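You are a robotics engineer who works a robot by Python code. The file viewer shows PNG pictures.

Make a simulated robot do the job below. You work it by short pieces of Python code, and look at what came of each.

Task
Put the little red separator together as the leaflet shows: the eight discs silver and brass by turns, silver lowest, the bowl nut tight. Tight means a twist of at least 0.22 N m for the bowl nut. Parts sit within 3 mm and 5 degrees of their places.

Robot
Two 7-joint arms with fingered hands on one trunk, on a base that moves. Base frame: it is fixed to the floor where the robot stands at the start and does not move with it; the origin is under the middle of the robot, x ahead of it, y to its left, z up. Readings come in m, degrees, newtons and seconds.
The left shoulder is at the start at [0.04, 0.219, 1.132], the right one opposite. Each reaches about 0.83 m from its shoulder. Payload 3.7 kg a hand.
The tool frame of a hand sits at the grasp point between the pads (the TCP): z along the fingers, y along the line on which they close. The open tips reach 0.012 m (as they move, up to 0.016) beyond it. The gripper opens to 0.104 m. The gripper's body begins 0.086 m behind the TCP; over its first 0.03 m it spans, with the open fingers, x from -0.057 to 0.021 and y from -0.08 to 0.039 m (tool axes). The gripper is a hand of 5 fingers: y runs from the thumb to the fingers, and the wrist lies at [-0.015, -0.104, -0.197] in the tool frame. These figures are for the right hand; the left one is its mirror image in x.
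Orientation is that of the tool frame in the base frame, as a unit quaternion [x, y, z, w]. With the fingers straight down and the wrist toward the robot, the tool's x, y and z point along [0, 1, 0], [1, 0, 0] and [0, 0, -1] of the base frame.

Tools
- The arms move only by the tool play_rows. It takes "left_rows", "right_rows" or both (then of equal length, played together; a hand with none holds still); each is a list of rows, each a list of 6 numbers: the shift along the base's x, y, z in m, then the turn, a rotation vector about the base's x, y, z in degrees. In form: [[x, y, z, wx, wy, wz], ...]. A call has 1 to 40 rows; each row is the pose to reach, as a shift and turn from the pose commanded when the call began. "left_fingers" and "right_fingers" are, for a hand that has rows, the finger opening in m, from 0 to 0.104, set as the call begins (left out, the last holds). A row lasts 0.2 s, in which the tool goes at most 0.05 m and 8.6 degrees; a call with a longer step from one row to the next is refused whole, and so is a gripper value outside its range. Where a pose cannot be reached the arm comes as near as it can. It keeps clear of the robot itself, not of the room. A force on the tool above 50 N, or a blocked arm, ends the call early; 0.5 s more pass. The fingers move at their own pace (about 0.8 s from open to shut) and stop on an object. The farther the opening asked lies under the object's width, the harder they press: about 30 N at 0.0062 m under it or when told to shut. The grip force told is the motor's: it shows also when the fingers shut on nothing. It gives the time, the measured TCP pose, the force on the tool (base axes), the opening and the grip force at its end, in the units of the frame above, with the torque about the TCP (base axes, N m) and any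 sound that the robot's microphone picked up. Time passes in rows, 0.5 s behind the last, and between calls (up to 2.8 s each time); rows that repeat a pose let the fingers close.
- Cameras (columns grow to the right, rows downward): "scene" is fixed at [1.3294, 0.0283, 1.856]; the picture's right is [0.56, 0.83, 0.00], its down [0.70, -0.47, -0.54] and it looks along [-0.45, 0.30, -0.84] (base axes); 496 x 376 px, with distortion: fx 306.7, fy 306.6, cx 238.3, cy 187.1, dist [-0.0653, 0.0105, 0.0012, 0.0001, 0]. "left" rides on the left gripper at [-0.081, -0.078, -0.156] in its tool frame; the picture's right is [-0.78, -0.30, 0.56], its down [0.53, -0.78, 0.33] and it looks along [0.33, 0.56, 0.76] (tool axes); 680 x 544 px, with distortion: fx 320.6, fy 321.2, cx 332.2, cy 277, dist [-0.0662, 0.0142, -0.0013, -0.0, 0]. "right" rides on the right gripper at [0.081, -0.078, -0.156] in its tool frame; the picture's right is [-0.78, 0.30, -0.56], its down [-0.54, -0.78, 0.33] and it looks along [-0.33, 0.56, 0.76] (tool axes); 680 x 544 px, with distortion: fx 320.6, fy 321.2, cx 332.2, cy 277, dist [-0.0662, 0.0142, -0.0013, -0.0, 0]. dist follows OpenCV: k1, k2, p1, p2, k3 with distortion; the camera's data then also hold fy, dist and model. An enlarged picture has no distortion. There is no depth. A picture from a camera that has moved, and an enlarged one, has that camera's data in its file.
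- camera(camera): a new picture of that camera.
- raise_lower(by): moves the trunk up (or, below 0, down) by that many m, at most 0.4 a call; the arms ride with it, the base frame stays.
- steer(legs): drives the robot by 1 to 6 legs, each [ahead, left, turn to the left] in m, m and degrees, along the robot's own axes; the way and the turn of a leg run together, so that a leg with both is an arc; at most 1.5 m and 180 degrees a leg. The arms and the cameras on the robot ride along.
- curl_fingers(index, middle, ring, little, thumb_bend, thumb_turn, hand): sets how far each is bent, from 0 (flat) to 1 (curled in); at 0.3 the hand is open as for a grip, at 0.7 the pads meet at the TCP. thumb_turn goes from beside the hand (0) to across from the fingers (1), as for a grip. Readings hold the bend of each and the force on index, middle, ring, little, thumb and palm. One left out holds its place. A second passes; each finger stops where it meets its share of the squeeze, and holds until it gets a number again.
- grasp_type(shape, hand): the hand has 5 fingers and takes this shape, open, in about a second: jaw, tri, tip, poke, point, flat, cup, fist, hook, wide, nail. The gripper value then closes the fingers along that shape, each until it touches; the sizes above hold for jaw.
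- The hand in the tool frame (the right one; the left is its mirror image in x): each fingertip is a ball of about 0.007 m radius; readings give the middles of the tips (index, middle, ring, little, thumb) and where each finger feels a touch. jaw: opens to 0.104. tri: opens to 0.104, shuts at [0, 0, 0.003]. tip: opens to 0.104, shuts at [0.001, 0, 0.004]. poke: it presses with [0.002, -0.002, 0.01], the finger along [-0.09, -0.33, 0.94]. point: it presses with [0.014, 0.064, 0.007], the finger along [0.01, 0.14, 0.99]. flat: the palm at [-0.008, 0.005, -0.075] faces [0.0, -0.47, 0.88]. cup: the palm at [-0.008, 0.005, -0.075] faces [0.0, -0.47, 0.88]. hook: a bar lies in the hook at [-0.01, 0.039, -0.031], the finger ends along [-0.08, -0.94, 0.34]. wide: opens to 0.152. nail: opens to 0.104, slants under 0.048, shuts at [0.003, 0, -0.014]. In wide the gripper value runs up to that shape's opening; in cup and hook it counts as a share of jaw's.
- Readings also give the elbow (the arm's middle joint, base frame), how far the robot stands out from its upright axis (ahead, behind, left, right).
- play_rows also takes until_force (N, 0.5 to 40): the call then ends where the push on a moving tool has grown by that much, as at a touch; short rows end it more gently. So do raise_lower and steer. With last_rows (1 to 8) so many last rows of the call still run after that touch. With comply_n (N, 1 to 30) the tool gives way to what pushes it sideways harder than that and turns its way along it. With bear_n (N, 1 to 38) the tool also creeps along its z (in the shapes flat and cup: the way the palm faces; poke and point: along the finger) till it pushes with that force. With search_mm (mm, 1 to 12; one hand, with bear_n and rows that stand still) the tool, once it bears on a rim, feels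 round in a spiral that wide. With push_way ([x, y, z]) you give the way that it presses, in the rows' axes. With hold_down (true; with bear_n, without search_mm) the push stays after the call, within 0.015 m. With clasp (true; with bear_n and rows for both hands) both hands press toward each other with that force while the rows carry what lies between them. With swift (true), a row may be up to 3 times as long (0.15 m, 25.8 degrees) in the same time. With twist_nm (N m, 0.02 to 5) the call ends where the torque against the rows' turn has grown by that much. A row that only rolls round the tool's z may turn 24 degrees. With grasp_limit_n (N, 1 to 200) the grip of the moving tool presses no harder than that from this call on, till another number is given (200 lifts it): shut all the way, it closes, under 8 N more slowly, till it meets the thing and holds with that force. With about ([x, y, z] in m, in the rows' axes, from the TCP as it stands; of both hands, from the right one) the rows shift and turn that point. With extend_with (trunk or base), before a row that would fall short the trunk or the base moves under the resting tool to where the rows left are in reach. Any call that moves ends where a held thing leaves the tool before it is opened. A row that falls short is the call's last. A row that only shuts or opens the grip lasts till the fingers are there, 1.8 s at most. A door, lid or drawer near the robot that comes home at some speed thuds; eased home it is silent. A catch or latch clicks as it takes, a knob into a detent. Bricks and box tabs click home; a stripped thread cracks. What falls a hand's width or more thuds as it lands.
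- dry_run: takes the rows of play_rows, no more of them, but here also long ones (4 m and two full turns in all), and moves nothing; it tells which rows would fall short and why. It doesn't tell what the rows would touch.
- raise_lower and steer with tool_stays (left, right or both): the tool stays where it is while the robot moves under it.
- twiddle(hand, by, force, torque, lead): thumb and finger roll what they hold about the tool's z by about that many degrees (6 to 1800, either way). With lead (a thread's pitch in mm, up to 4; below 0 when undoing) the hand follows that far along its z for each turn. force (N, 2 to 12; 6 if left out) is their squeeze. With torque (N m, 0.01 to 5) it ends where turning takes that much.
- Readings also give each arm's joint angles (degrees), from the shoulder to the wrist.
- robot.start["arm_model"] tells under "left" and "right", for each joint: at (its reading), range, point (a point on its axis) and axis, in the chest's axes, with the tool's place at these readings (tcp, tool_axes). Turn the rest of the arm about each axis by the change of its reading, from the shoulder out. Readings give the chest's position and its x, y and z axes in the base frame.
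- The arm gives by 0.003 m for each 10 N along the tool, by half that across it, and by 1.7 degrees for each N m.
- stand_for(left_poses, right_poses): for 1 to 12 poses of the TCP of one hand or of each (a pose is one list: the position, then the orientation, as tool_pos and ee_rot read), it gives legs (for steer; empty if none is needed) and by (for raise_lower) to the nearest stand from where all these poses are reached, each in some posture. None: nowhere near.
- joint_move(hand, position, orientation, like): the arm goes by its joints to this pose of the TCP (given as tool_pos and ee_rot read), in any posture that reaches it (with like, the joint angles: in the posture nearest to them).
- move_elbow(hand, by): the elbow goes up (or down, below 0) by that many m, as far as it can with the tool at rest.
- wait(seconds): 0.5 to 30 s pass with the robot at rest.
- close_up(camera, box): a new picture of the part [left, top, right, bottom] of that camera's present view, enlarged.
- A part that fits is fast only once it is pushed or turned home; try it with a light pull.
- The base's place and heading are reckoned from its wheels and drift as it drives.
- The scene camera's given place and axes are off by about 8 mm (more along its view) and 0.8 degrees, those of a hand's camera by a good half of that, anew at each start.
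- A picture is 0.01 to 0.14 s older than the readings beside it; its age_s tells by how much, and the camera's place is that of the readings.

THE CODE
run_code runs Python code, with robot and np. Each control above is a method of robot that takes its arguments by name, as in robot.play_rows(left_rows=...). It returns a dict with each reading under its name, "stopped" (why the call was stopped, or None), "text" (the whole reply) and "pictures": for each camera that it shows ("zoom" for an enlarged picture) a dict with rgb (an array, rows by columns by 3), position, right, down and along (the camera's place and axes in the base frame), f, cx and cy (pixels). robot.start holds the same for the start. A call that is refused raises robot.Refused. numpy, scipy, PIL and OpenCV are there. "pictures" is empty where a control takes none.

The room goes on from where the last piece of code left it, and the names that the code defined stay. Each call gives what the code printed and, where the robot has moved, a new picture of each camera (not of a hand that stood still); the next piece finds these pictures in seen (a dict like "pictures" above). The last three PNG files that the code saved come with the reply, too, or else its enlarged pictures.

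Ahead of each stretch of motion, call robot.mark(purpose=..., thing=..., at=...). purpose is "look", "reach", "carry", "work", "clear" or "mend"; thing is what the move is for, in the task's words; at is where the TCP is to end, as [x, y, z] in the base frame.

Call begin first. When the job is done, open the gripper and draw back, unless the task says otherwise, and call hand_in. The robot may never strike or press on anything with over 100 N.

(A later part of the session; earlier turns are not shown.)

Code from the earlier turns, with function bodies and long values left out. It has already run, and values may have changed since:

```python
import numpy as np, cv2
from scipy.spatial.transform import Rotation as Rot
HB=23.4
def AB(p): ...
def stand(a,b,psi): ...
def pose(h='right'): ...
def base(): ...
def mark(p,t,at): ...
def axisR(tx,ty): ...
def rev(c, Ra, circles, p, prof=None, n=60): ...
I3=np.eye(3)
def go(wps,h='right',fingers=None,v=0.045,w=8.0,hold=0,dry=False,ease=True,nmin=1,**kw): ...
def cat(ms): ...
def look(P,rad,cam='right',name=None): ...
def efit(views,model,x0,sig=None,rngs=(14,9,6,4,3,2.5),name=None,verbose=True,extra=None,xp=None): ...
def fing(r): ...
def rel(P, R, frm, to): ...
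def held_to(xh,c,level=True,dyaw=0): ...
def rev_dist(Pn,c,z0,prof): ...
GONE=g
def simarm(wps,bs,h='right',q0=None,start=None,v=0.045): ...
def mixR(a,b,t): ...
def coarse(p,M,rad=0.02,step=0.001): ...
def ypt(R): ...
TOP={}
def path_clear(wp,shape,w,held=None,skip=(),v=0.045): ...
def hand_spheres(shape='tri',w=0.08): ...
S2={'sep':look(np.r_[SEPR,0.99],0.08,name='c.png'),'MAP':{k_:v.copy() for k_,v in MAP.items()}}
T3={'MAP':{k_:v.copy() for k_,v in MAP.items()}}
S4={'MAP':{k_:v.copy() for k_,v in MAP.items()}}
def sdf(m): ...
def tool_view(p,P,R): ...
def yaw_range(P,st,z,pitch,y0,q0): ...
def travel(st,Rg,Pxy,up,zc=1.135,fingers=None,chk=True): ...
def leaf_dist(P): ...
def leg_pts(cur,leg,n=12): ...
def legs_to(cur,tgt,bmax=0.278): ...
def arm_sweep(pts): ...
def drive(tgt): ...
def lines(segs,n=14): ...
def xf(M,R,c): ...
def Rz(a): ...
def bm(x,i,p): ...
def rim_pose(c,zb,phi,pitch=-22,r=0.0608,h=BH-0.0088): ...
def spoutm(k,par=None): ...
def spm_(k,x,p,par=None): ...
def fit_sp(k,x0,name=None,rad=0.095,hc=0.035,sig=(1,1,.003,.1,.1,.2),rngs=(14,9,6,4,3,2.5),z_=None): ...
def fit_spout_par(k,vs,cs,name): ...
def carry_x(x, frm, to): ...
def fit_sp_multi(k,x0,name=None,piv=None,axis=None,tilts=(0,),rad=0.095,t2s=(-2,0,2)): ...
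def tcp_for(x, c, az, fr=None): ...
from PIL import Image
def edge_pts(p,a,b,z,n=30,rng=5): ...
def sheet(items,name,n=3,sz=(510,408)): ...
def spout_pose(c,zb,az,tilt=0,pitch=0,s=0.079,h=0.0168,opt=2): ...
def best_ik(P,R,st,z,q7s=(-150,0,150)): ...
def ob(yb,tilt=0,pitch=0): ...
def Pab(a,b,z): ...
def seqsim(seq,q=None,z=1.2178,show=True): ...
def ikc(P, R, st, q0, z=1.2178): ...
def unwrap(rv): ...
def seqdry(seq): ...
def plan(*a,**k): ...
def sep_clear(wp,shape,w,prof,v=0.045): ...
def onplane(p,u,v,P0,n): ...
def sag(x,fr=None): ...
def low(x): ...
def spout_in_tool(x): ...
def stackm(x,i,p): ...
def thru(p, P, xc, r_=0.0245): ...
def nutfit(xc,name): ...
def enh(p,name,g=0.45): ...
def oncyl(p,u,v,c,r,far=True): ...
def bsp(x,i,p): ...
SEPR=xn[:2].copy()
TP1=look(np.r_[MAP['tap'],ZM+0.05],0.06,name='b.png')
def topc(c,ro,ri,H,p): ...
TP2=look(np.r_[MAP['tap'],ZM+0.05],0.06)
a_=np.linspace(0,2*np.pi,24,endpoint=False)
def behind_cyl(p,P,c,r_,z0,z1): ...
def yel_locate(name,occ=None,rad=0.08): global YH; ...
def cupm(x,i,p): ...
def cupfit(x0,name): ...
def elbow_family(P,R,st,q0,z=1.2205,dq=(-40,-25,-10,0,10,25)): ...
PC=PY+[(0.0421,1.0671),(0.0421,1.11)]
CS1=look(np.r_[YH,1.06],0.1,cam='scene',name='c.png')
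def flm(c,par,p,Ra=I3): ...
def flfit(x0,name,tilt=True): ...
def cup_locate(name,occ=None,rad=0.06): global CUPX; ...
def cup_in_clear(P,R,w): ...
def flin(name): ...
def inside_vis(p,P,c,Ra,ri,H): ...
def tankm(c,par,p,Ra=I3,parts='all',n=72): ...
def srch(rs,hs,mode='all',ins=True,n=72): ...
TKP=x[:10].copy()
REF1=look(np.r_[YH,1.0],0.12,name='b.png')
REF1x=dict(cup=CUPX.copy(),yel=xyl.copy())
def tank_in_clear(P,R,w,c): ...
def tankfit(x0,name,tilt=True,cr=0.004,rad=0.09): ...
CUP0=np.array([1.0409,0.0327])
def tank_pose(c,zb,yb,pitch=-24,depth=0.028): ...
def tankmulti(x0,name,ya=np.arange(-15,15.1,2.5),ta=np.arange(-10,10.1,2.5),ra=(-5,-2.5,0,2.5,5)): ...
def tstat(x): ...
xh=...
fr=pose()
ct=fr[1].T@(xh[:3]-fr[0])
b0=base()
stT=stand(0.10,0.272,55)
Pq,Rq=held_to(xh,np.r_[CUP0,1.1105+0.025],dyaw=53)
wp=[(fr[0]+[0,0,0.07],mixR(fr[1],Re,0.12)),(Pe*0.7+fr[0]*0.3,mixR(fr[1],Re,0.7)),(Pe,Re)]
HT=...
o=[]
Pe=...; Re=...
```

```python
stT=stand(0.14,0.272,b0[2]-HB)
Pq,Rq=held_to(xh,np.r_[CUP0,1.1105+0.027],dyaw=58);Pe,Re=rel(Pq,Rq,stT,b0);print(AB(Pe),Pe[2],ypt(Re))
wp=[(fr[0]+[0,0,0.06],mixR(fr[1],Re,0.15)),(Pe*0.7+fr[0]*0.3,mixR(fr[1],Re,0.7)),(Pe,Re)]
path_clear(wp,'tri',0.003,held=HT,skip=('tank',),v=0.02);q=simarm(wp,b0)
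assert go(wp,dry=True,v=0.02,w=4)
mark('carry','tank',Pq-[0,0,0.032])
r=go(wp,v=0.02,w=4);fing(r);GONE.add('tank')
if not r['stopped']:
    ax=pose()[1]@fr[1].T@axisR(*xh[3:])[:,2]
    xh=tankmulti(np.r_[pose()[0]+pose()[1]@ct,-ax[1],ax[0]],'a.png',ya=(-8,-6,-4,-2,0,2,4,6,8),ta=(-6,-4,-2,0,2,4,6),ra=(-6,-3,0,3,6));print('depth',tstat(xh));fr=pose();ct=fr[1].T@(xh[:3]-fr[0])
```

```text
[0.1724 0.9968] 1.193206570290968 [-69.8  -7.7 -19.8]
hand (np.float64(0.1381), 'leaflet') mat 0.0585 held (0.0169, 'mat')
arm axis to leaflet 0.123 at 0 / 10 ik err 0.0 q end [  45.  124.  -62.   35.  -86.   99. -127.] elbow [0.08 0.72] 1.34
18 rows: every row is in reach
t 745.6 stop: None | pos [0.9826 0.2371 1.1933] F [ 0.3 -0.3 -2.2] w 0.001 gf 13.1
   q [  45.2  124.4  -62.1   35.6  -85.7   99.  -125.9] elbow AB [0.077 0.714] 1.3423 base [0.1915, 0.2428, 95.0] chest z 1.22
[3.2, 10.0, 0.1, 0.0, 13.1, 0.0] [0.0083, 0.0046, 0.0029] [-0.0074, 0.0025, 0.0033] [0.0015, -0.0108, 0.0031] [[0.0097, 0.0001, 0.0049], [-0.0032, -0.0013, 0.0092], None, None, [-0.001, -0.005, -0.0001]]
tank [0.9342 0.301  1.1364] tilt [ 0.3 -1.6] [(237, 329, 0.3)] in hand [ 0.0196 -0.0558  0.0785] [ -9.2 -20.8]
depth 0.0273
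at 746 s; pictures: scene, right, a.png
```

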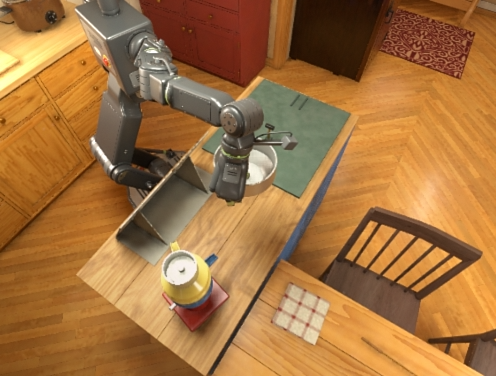

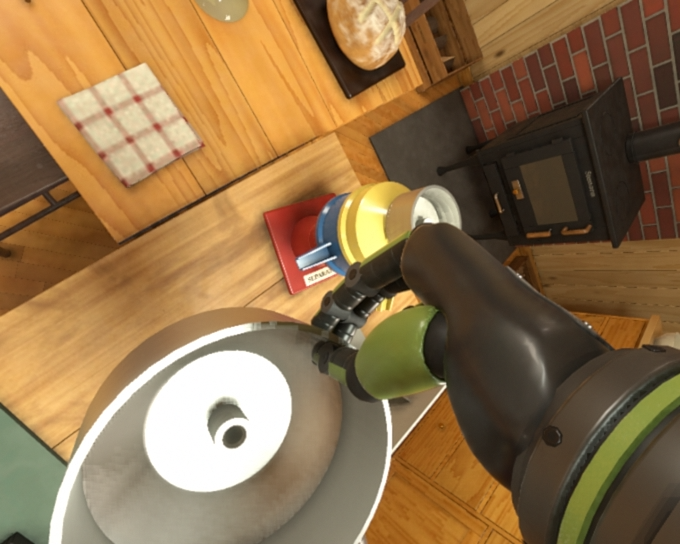

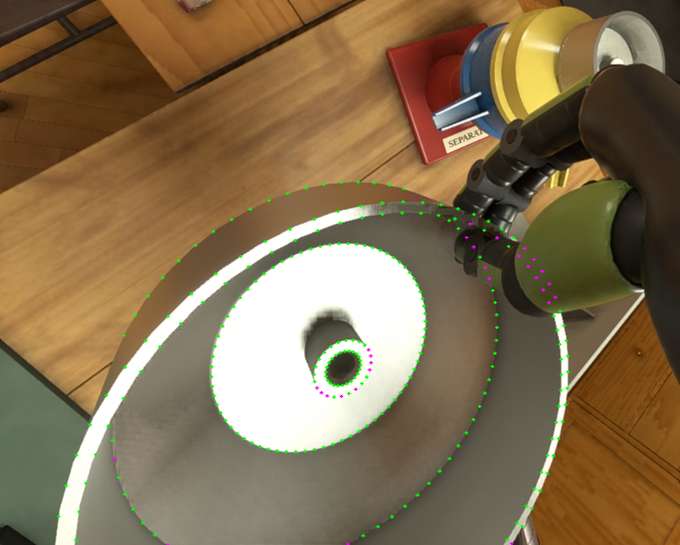

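```python
SD2=look(np.r_[CUP0,1.05],0.09,name='b.png')
print(AB(xh[:2]),AB(CUP0))
dA=AB(CUP0)[0]-AB(xh[:2])[0];stT=stand(AB(b0[:2])[0]+dA,0.272,b0[2]-HB);print(AB(stT[:2]))
r=drive(stT);fing(r)
ax=pose()[1]@fr[1].T@axisR(*xh[3:])[:,2]
xh=tankmulti(np.r_[pose()[0]+pose()[1]@ct,-ax[1],ax[0]],'a.png',ya=(-8,-6,-4,-2,0,2,4,6,8),ta=(-6,-4,-2,0,2,4,6),ra=(-6,-3,0,3,6));print('depth',tstat(xh));fr=pose();ct=fr[1].T@(xh[:3]-fr[0])
Ts=look(np.r_[CUP0,1.08],0.15,cam='scene',name='c.png')
```

```text
[0.0948 0.9769] [0.3834 0.9683]
[0.1419 0.272 ]
legs [[-0.274, -0.091, 0.0]] arm-leaflet 0.262
t 748.2 stop: None | pos [ 1.0949 -0.025   1.1919] F [ 0.3  0.2 -3.5] w 0.0 gf 12.6
   q [  45.2  124.4  -62.1   35.6  -85.7   99.  -125.9] elbow AB [0.364 0.716] 1.3426 base [0.3064, -0.0193, 94.9] chest z 1.2206
[3.8, 10.8, 0.1, 0.0, 14.5, 0.1] [0.0096, 0.0055, 0.0037] [-0.007, 0.0022, 0.0029] [0.002, -0.01, 0.0027] [[0.0098, 0.0017, 0.0038], [-0.002, -0.0008, 0.01], None, None, [0.0, -0.0056, 0.001]]
tank [1.052 0.043 1.135] tilt [ 1.8 -3.2] [(234, 328, 0.26)] in hand [ 0.0264 -0.0548  0.0774] [-11.5 -21.1]
depth 0.0268
at 748 s; pictures: scene, right, left, b.png, a.png, c.png
```

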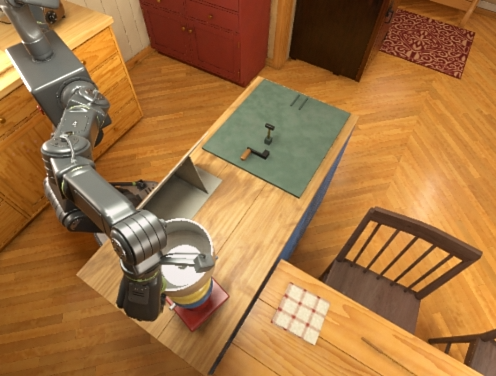

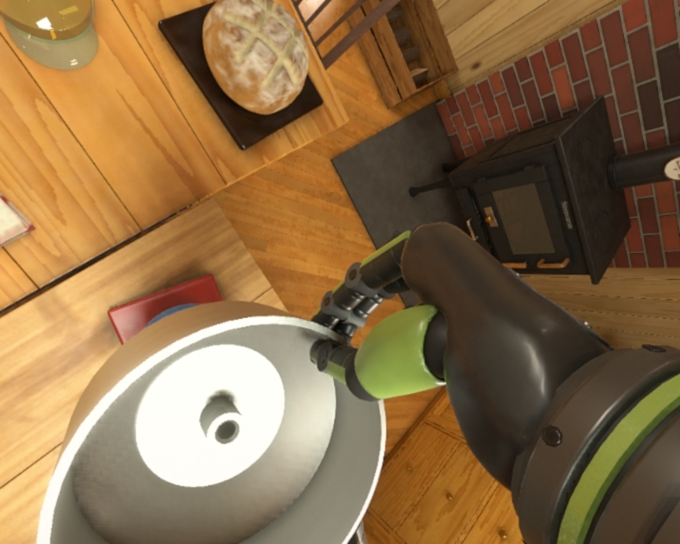

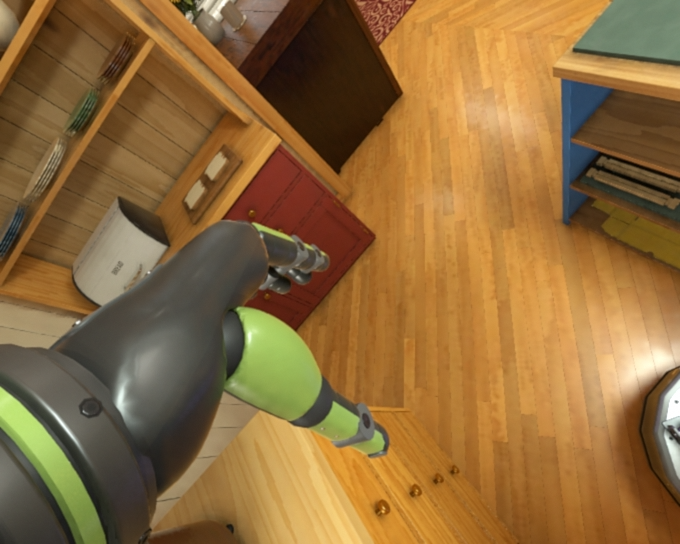

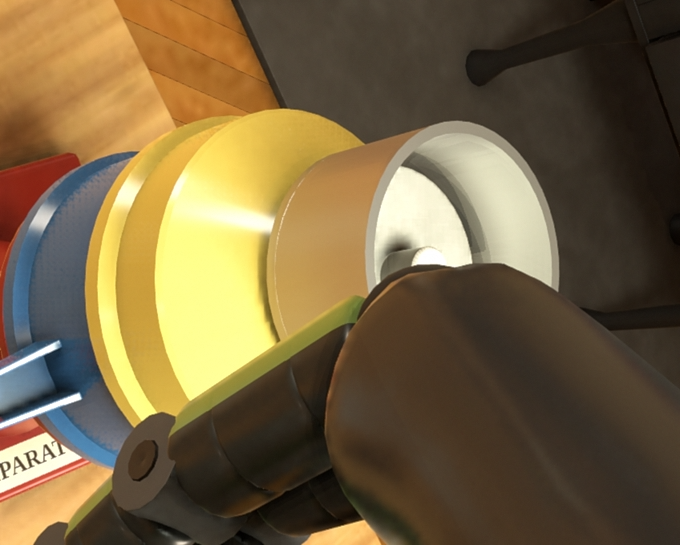

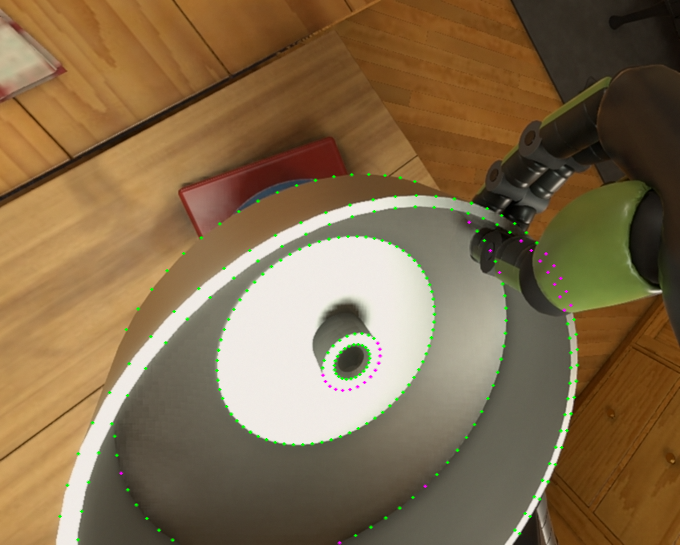

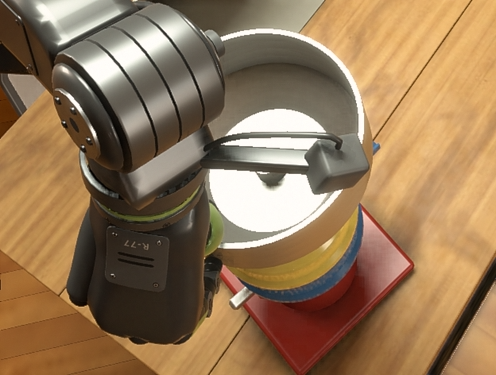

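```python
def cup_scene():
    m_=lambda x,i,p:rev(np.r_[x[:2],1.0645],I3,[(0.0421,0.046,'all'),(0.0385,0.046,'all'),(0.0421,0.004,'near')],p,None,n=72)
    x0=CUP0+coarse(CS1,m_(CUP0,0,CS1),0.025,0.001);x,st=efit([CS1],m_,x0,rngs=(5,3,2.5),name='s1.png');return x
CUPS=cup_scene()
def tank_scene(xh,name,off=None):
    z_=look(xh[:3]+[0,0,0.05],0.1,cam='scene');Ra=axisR(*xh[3:5])
    m_=lambda x,i,p:tankm(np.r_[x[:2],xh[2]],TKP,p,Ra)
    x0=xh[:2]+(0 if off is None else off);x0=x0+coarse(z_,m_(x0,0,z_),0.025 if off is None else 0.004,0.001);x,st=efit([z_],m_,x0,rngs=(5,3,2.5),name=name);return x
TS=tank_scene(xh,'s2.png');print('scene: cup-tank',CUPS-TS,'frame offset',TS-xh[:2],'=> cup here',xh[:2]+CUPS-TS,'old',CUP0)
Image.fromarray(np.hstack([np.array(Image.open('s1.png')),np.array(Image.open('s2.png'))])).save('a.png')
PV=look(np.r_[CUP0,0.815]+[0.06,0,0],0.09,name='b.png')
```

```text
fit [1.0521 0.0369] [(127, 175, 0.64)]
fit [1.0652 0.0461] [(165, 330, 0.62)]
scene: cup-tank [-0.0131 -0.0092] frame offset [0.0132 0.0031] => cup here [1.0388 0.0338] old [1.0409 0.0327]
at 748 s; pictures: s2.png, a.png, b.png
```

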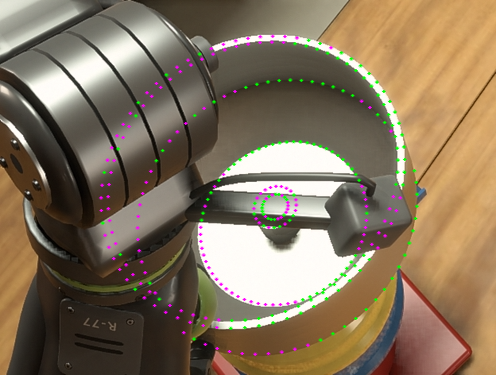

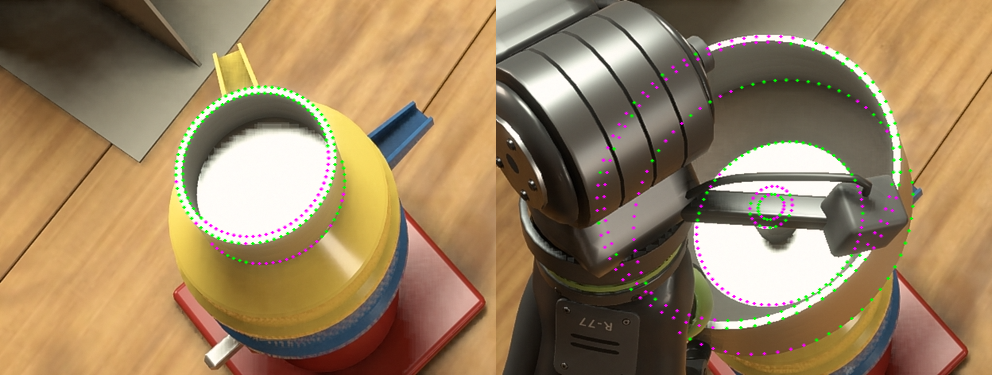

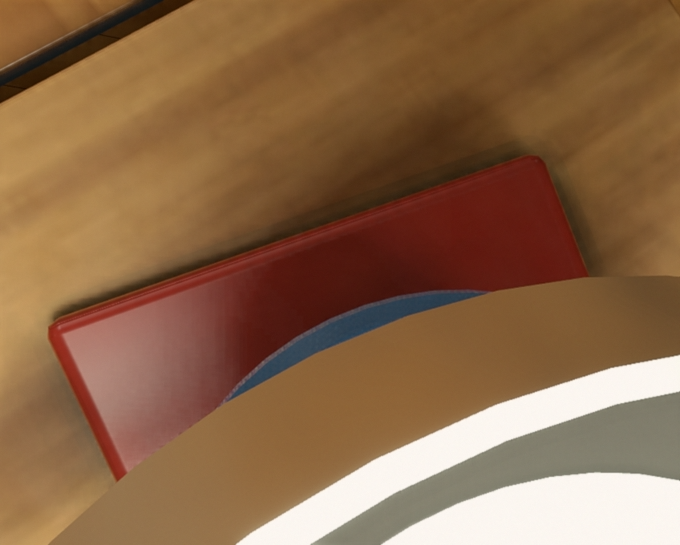

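```python
cupS=lambda c,p:rev(c,I3,[(0.0421,0.046,'all'),(0.0385,0.046,'all'),(0.0421,0.004,'near')],p,None,n=72)
def scene_pair(xh,name,x0=None):
    z_=look(xh[:3]+[0,0,0.05],0.1,cam='scene');Ra=axisR(*xh[3:5]);o=np.array(z_['position'])
    m_=lambda x,i,p:cupS(np.r_[x[:2],1.0645+x[4]],p) if i==0 else tankm(np.r_[x[2:4],xh[2]+x[4]],TKP,p,Ra)
    if x0 is None:
        best=None
        for dz in (0,0.005,0.01,0.015,0.02):
            sh=lambda c,z:c+(o[:2]-c)*dz/(o[2]-z)
            x,st=efit([CS1,z_],m_,np.r_[sh(CUPS,1.1),sh(TS,xh[2]+.05),dz],rngs=(4,3,2.5),verbose=False)
            if best is None or sum(s[0] for s in st)>best[0]: best=(sum(s[0] for s in st),x)
        x0=best[1]
    else:
        x0=x0.copy();x0[2:4]+=coarse(z_,m_(x0,1,z_),0.004,0.0005)
    x,st=efit([CS1,z_],m_,x0,rngs=(3,2.5),name=name);print('cup-tank',x[:2]-x[2:4],'=> cup here',xh[:2]+x[:2]-x[2:4]);return x
xsp=scene_pair(xh,'a.png')
def plate_c(p,segs,c):
    out=[]
    for a,b in segs:
        ang,cen,n,sd=edge_pts(p,a,b,0.812);d=np.array([np.cos(np.radians(ang)),np.sin(np.radians(ang))]);nn=np.array([-d[1],d[0]]);out.append((round(ang,2),round(float((cen-c)@nn),4)))
    return out
print('now',plate_c(PV,[((60,318),(525,156)),((50,338),(113,475)),((546,165),(586,270))],CUP0))
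print('ref',plate_c(REF1,[((104,236),(228,184)),((100,248),(200,470))],REF1x['cup'][:2]))
print('blue time',plate_c(V0,[((225,80),(505,92))],SEPR) if 'V0' in globals() else '')
```

```text
fit [1.0549 0.0367 1.0676 0.0451 0.007 ] [(146, 175, 0.33), (221, 330, 0.54)]
cup-tank [-0.0127 -0.0083] => cup here [1.0393 0.0346]
now [(np.float64(99.12), -0.0776), (np.float64(9.11), 0.0815), (np.float64(9.32), -0.0769)]
ref [(np.float64(99.22), -0.0782), (np.float64(9.1), 0.0807)]
blue time
at 748 s; pictures: a.png
```

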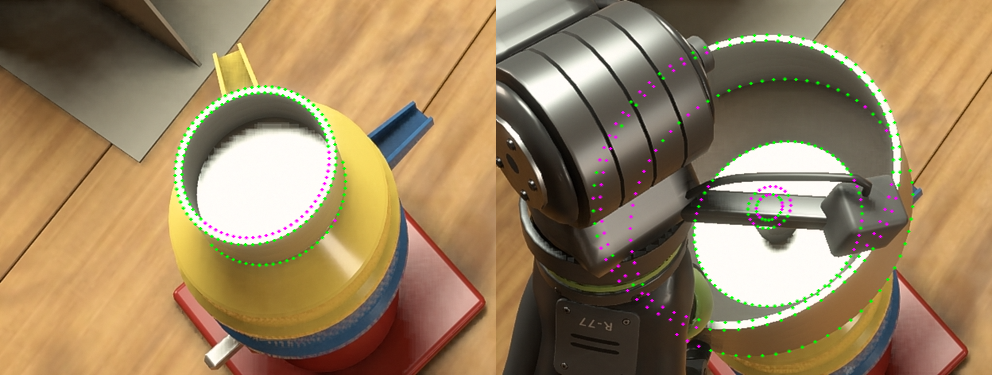

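```python
CUP1=np.array([1.0398,0.034])
P1,R1=held_to(xh,np.r_[CUP1,1.1105+0.006]);print(P1,ypt(R1))
assert go([(P1,R1)],dry=True,v=0.005,w=1.5)
r=go([(P1,R1)],v=0.005,w=1.5,until_force=4);fing(r)
def tank_refit(name='a.png'):
    global xh,fr,ct
    ax=pose()[1]@fr[1].T@axisR(*xh[3:])[:,2]
    xh=tankmulti(np.r_[pose()[0]+pose()[1]@ct,-ax[1],ax[0]],name,ya=(-6,-4,-2,0,2,4,6),ta=(-4,-2,0,2,4),ra=(-4,-2,0,2,4));print('depth',tstat(xh));fr=pose();ct=fr[1].T@(xh[:3]-fr[0])
xo=xh.copy();tank_refit()
x0=xsp.copy();x0[2:4]+=xh[:2]-xo[:2];xsp=scene_pair(xh,'b.png',x0)
PV=look(np.r_[CUP0,0.815]+[0.06,0,0],0.09,name='c.png')
```

```text
[ 1.0859 -0.0322  1.173 ] [-71.1 -11.5 -20.7]
7 rows: every row is in reach
t 749.9 stop: None | pos [ 1.0854 -0.0313  1.1744] F [ 1.2 -0.3 -3.6] w 0.0 gf 13.4
   q [  47.8  124.3  -65.9   38.1  -86.    99.9 -125.4] elbow AB [0.368 0.714] 1.3374 base [0.3064, -0.0192, 94.9] chest z 1.2205
[4.6, 9.5, 0.0, 0.0, 14.1, 0.1] [0.0096, 0.0055, 0.0037] [-0.007, 0.0022, 0.0029] [0.0023, -0.0109, 0.0029] [[0.0101, 0.0008, 0.0048], [-0.003, -0.0007, 0.0096], None, None, [0.0008, -0.0063, 0.0016]]
tank [1.0408 0.035  1.1167] tilt [-0.9 -0.2] [(233, 328, 0.3)] in hand [ 0.0275 -0.054   0.0777] [-11.  -21.5]
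depth 0.0267
fit [1.0547 0.0367 1.0571 0.0373 0.0065] [(147, 175, 0.34), (221, 330, 0.55)]
cup-tank [-0.0024 -0.0006] => cup here [1.0384 0.0344]
at 750 s; pictures: scene, right, a.png, b.png, c.png
```

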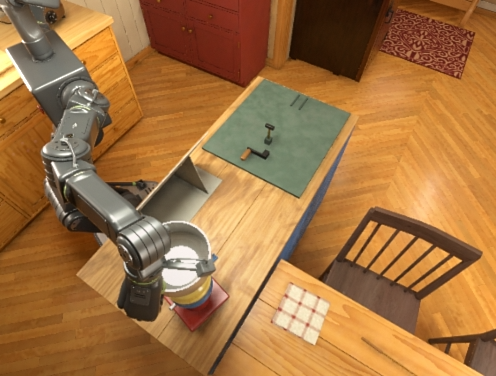

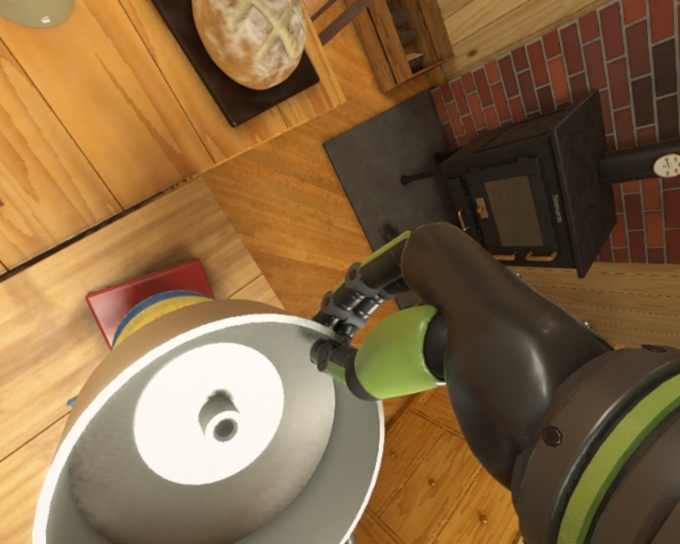

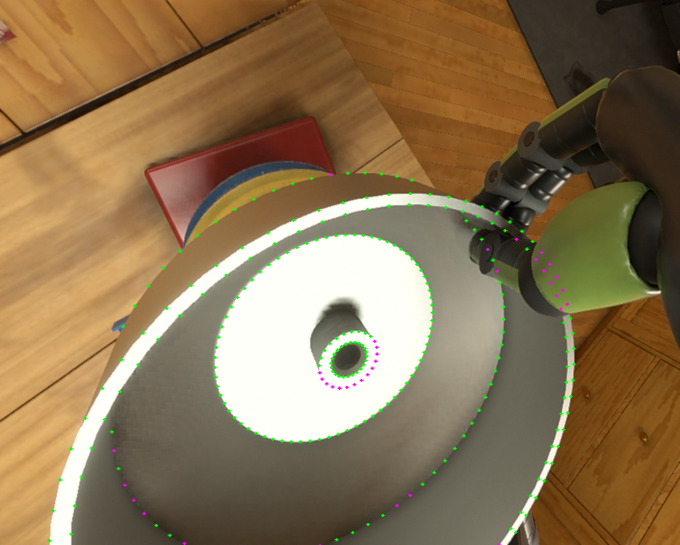

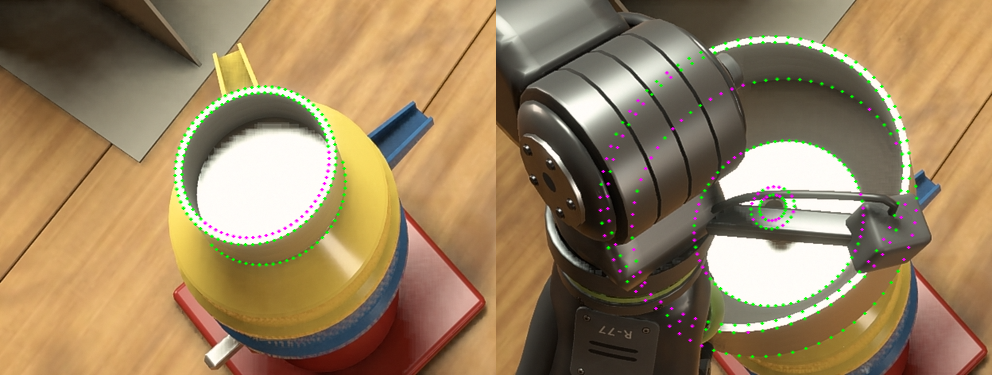

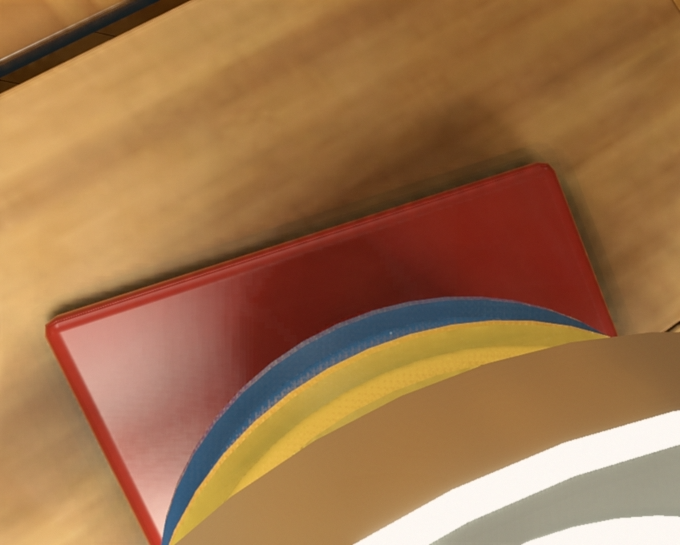

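```python
def arcfit(p,c0,vis,name=None):
    def m_(x,i,p):
        P,T,m=cat([rev(np.r_[x,0],I3,[(0.0665,1.0035,'near')],p,None,n=180),rev(np.r_[x,0],I3,[(0.0662,0.9434,'near')],p,None,n=180)]);return P,T,m&vis(p,P)
    x0=c0+coarse(p,m_(c0,0,p),0.004,0.0005);x,st=efit([p],m_,x0,rngs=(5,3,2.5),name=name,verbose=False);return x,st
occT=lambda p,P:~behind_cyl(p,P,xh[:2],0.0815,xh[2]+0.031,xh[2]+0.085)
a,st=arcfit(PV,CUP1,occT,'a.png');print(a,st)
ref_vis=lambda p,P:(np.abs(np.degrees(np.arctan2(P[:,1]-REF1x['cup'][1],P[:,0]-REF1x['cup'][0]))-45)<45)
b,st=arcfit(REF1,REF1x['cup'][:2],ref_vis,'b.png');print(b,st,'ref arc-cup',b-REF1x['cup'][:2])
print('cup by arcs',a-(b-REF1x['cup'][:2]),'tank',xh[:2])
pc=plate_c(PV,[((60,314),(530,163)),((50,338),(150,535))],CUP0);print(pc,'cup by plate',CUP0+(pc[0][1]+0.0782)*np.array([-.987,-.16])+(pc[1][1]-0.0807)*np.array([-.16,.987]))
```

```text
[1.038  0.0344] [(75, 92, 0.48)]
[1.0412 0.0329] [(48, 48, 0.33)] ref arc-cup [-0.0003  0.001 ]
cup by arcs [1.0383 0.0333] tank [1.0408 0.035 ]
[(np.float64(98.99), -0.0772), (np.float64(9.13), 0.0805)] cup by plate [1.0399 0.0323]
at 750 s; pictures: a.png, b.png
```

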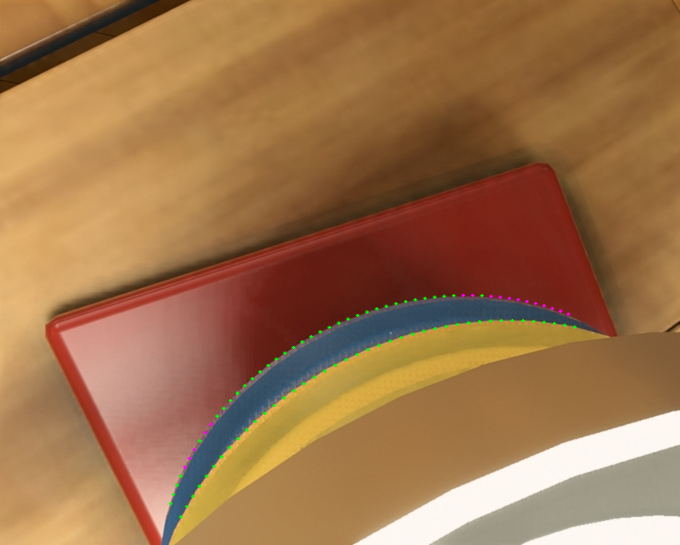

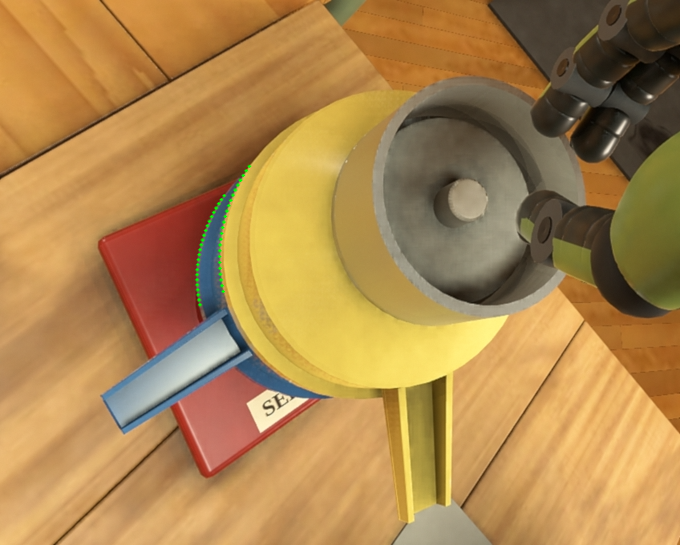

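```python
CUP1=np.array([1.0386,0.0335])
P1,R1=held_to(xh,np.r_[CUP1,1.1135]);P2,R2=held_to(xh,np.r_[CUP1,1.1035])
r=go([(P1,R1),(P2,R2)],v=0.002,w=1.0,ease=False,until_force=4);fing(r);print(r['right_moment'])
xo=xh.copy();tank_refit()
PV=look(np.r_[CUP0,0.815]+[0.06,0,0],0.09);a,st=arcfit(PV,CUP1,occT,'c.png');print('cup by arcs',a-(b-REF1x['cup'][:2]),'tank',xh[:2],st)
x0=xsp.copy();x0[2:4]+=xh[:2]-xo[:2];xsp=scene_pair(xh,'b.png',x0)
```

```text
t 751.9 stop: None | pos [ 1.0823 -0.0348  1.16  ] F [ 0.2 -0.1 -0.4] w 0.0 gf 12.5
   q [  51.1  125.3  -68.7   41.2  -85.9   99.  -123.9] elbow AB [0.376 0.71 ] 1.3327 base [0.3064, -0.0192, 94.9] chest z 1.2205
[4.6, 9.0, 0.1, 0.0, 13.2, 0.0] [0.0096, 0.0055, 0.0037] [-0.007, 0.0022, 0.0029] [0.0012, -0.0114, 0.0027] [[0.0096, 0.0009, 0.0048], [-0.0023, -0.0014, 0.0097], None, None, [0.0, -0.0062, 0.0013]]
[-0.16, -0.09, -0.03]
tank [1.0375 0.0338 1.1056] tilt [1.3 0.3] [(229, 328, 0.3)] in hand [ 0.0282 -0.0558  0.0759] [-11.7 -20.3]
depth 0.0271
cup by arcs [1.0386 0.0335] tank [1.0375 0.0338] [(81, 96, 0.5)]
fit [1.055  0.0367 1.054  0.0363 0.0073] [(146, 175, 0.33), (215, 330, 0.49)]
cup-tank [0.001  0.0004] => cup here [1.0385 0.0342]
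at 752 s; pictures: scene, right, a.png, c.png, b.png
```

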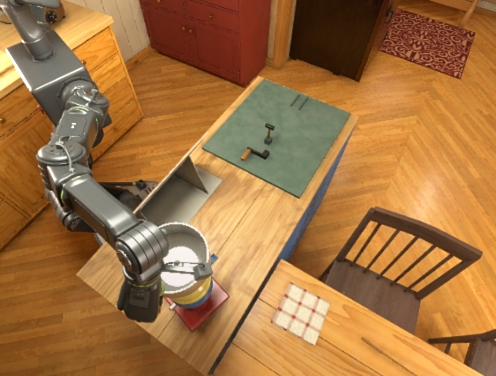

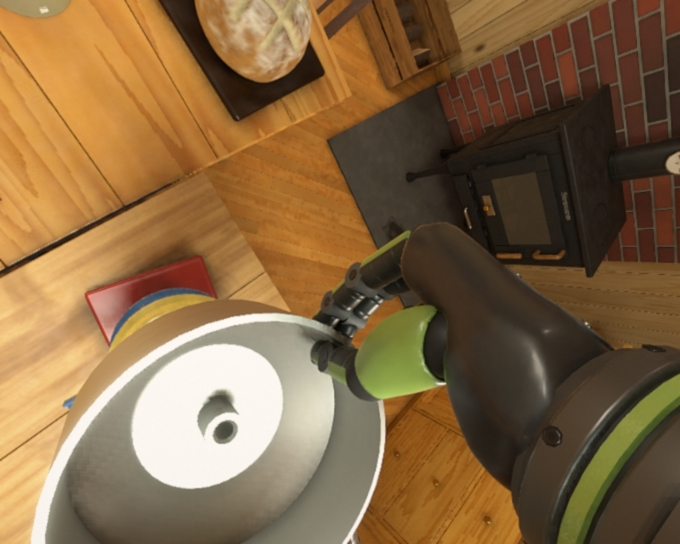

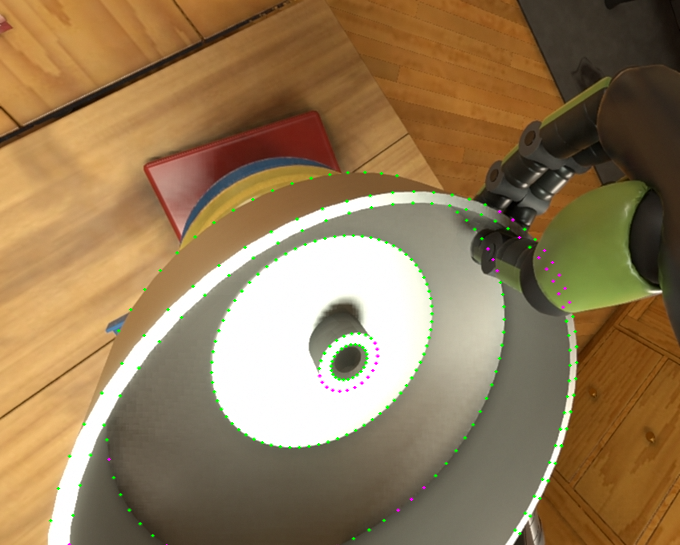

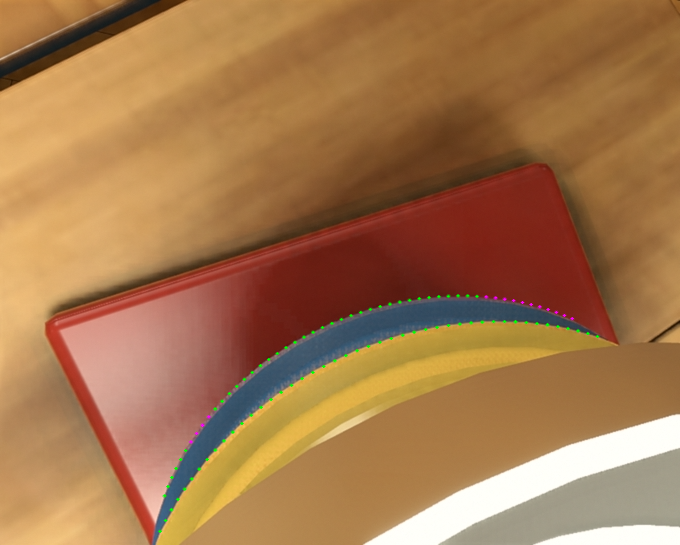

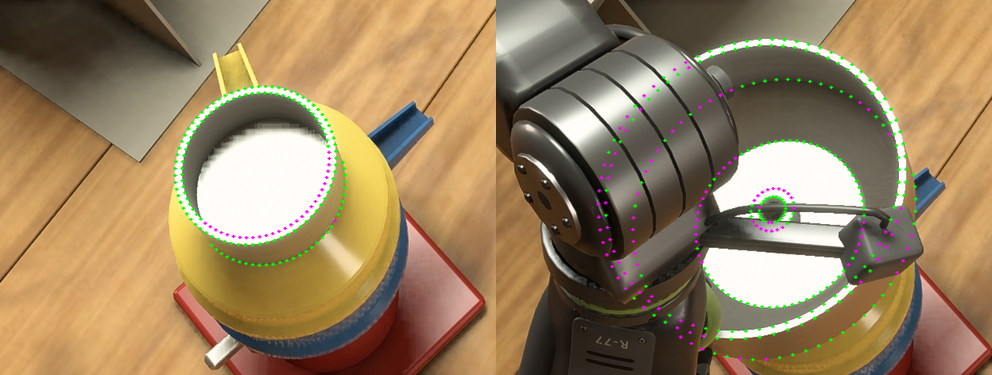

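```python
mark('clear','tank',pose()[0]+[0,0,0.05])
r=go([(pose()[0],None)],fingers=0.03);fing(r)
xo=xh.copy();tank_refit()
PV=look(np.r_[CUP0,0.815]+[0.06,0,0],0.09);a,st=arcfit(PV,CUP1,occT,'c.png');print('cup by arcs',a-(b-REF1x['cup'][:2]),'tank',xh[:2],st)
x0=xsp.copy();x0[2:4]+=xh[:2]-xo[:2];xsp=scene_pair(xh,'b.png',x0)
```

```text
t 754.0 stop: None | pos [ 1.0822 -0.032   1.1594] F [ 0.1 -0.3  0.3] w 0.03 gf 0.2
   q [  51.2  125.1  -68.8   40.9  -85.9   98.9 -124. ] elbow AB [0.375 0.709] 1.3317 base [0.3064, -0.0192, 94.9] chest z 1.2205
[0.0, 0.1, 0.0, 0.0, 0.0, 0.1] [0.0089, 0.0216, 0.0038] [-0.008, 0.0215, 0.0039] [0.0006, -0.0227, 0.0026] None
tank [1.037  0.0363 1.1053] tilt [ 0.1 -0.2] [(229, 328, 0.27)] in hand [ 0.0276 -0.0558  0.0759] [-11.2 -21.6]
depth 0.0292
cup by arcs [1.0382 0.0358] tank [1.037  0.0363] [(82, 97, 0.48)]
fit [1.0548 0.0367 1.0538 0.0364 0.0069] [(146, 175, 0.33), (213, 330, 0.47)]
cup-tank [0.001  0.0003] => cup here [1.038  0.0366]
at 754 s; pictures: scene, right, a.png, c.png, b.png
```

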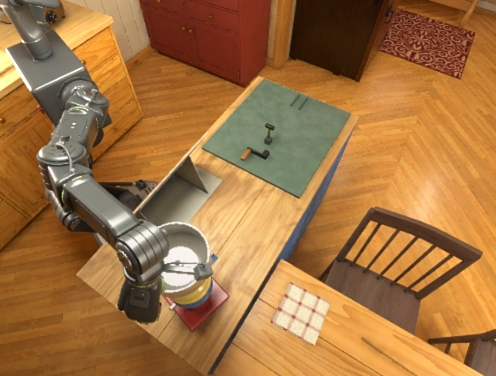

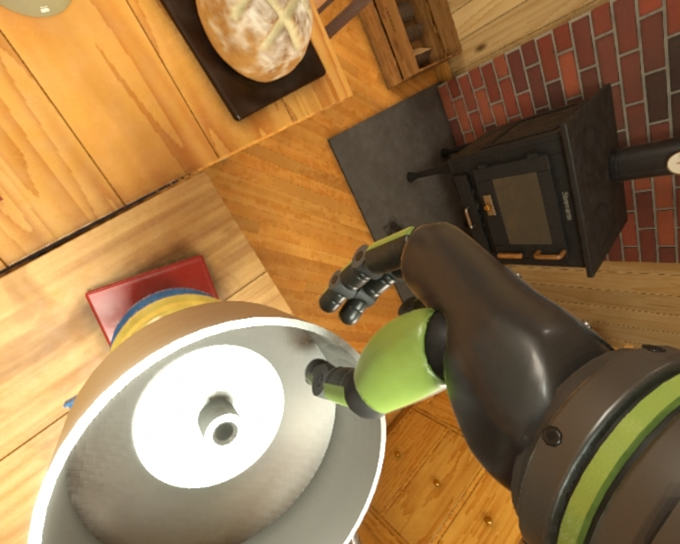

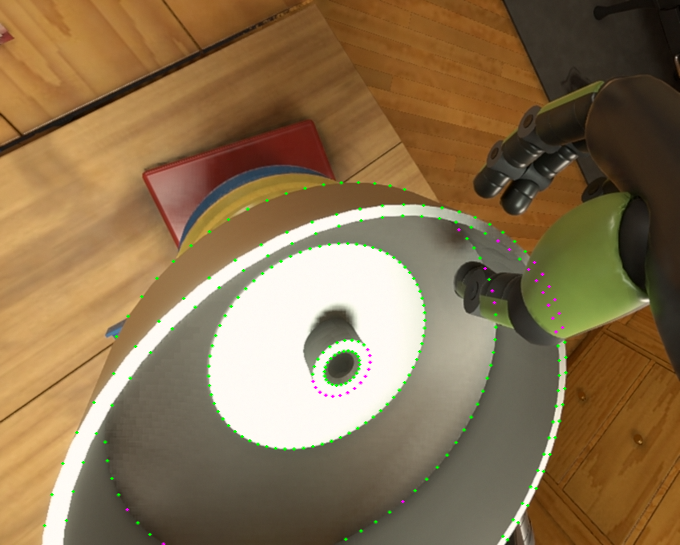

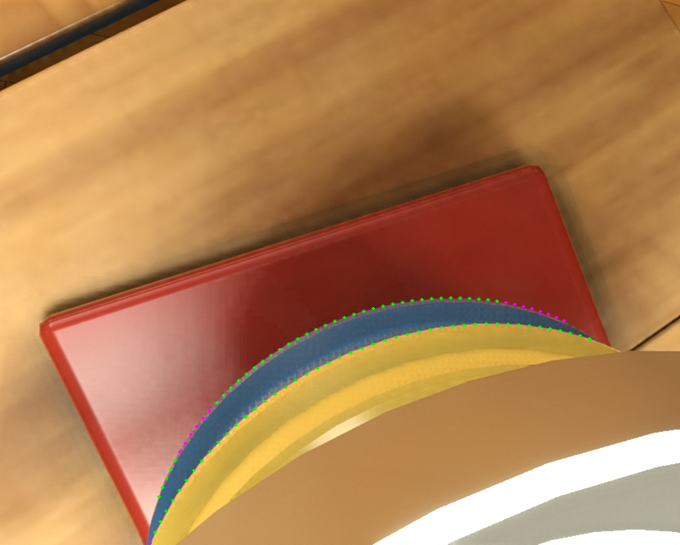

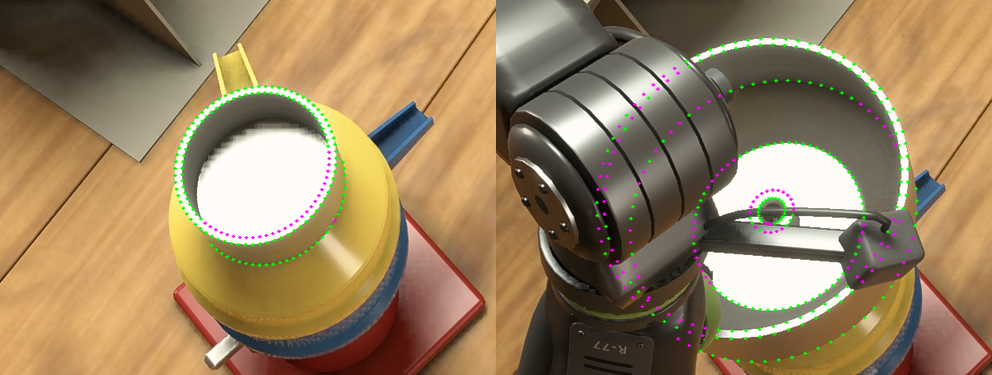

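```python
TANKX=xh.copy()
tpv=[TP1,TP2,TOP['tap'],S2['tap'],T3['tap'],S4['tap']]
sheet(list(zip(['TP1','TP2','TOP','S2','T3','S4'],tpv)),'a.png',3,(680,544))
```

```text
at 754 s; pictures: none, as the robot has not moved
```

```python
sheet(list(zip(['TP1','TP2','TOP','S2','T3','S4'],tpv)),'a.png',3,(544,435))
```

```text
at 754 s; pictures: a.png
```

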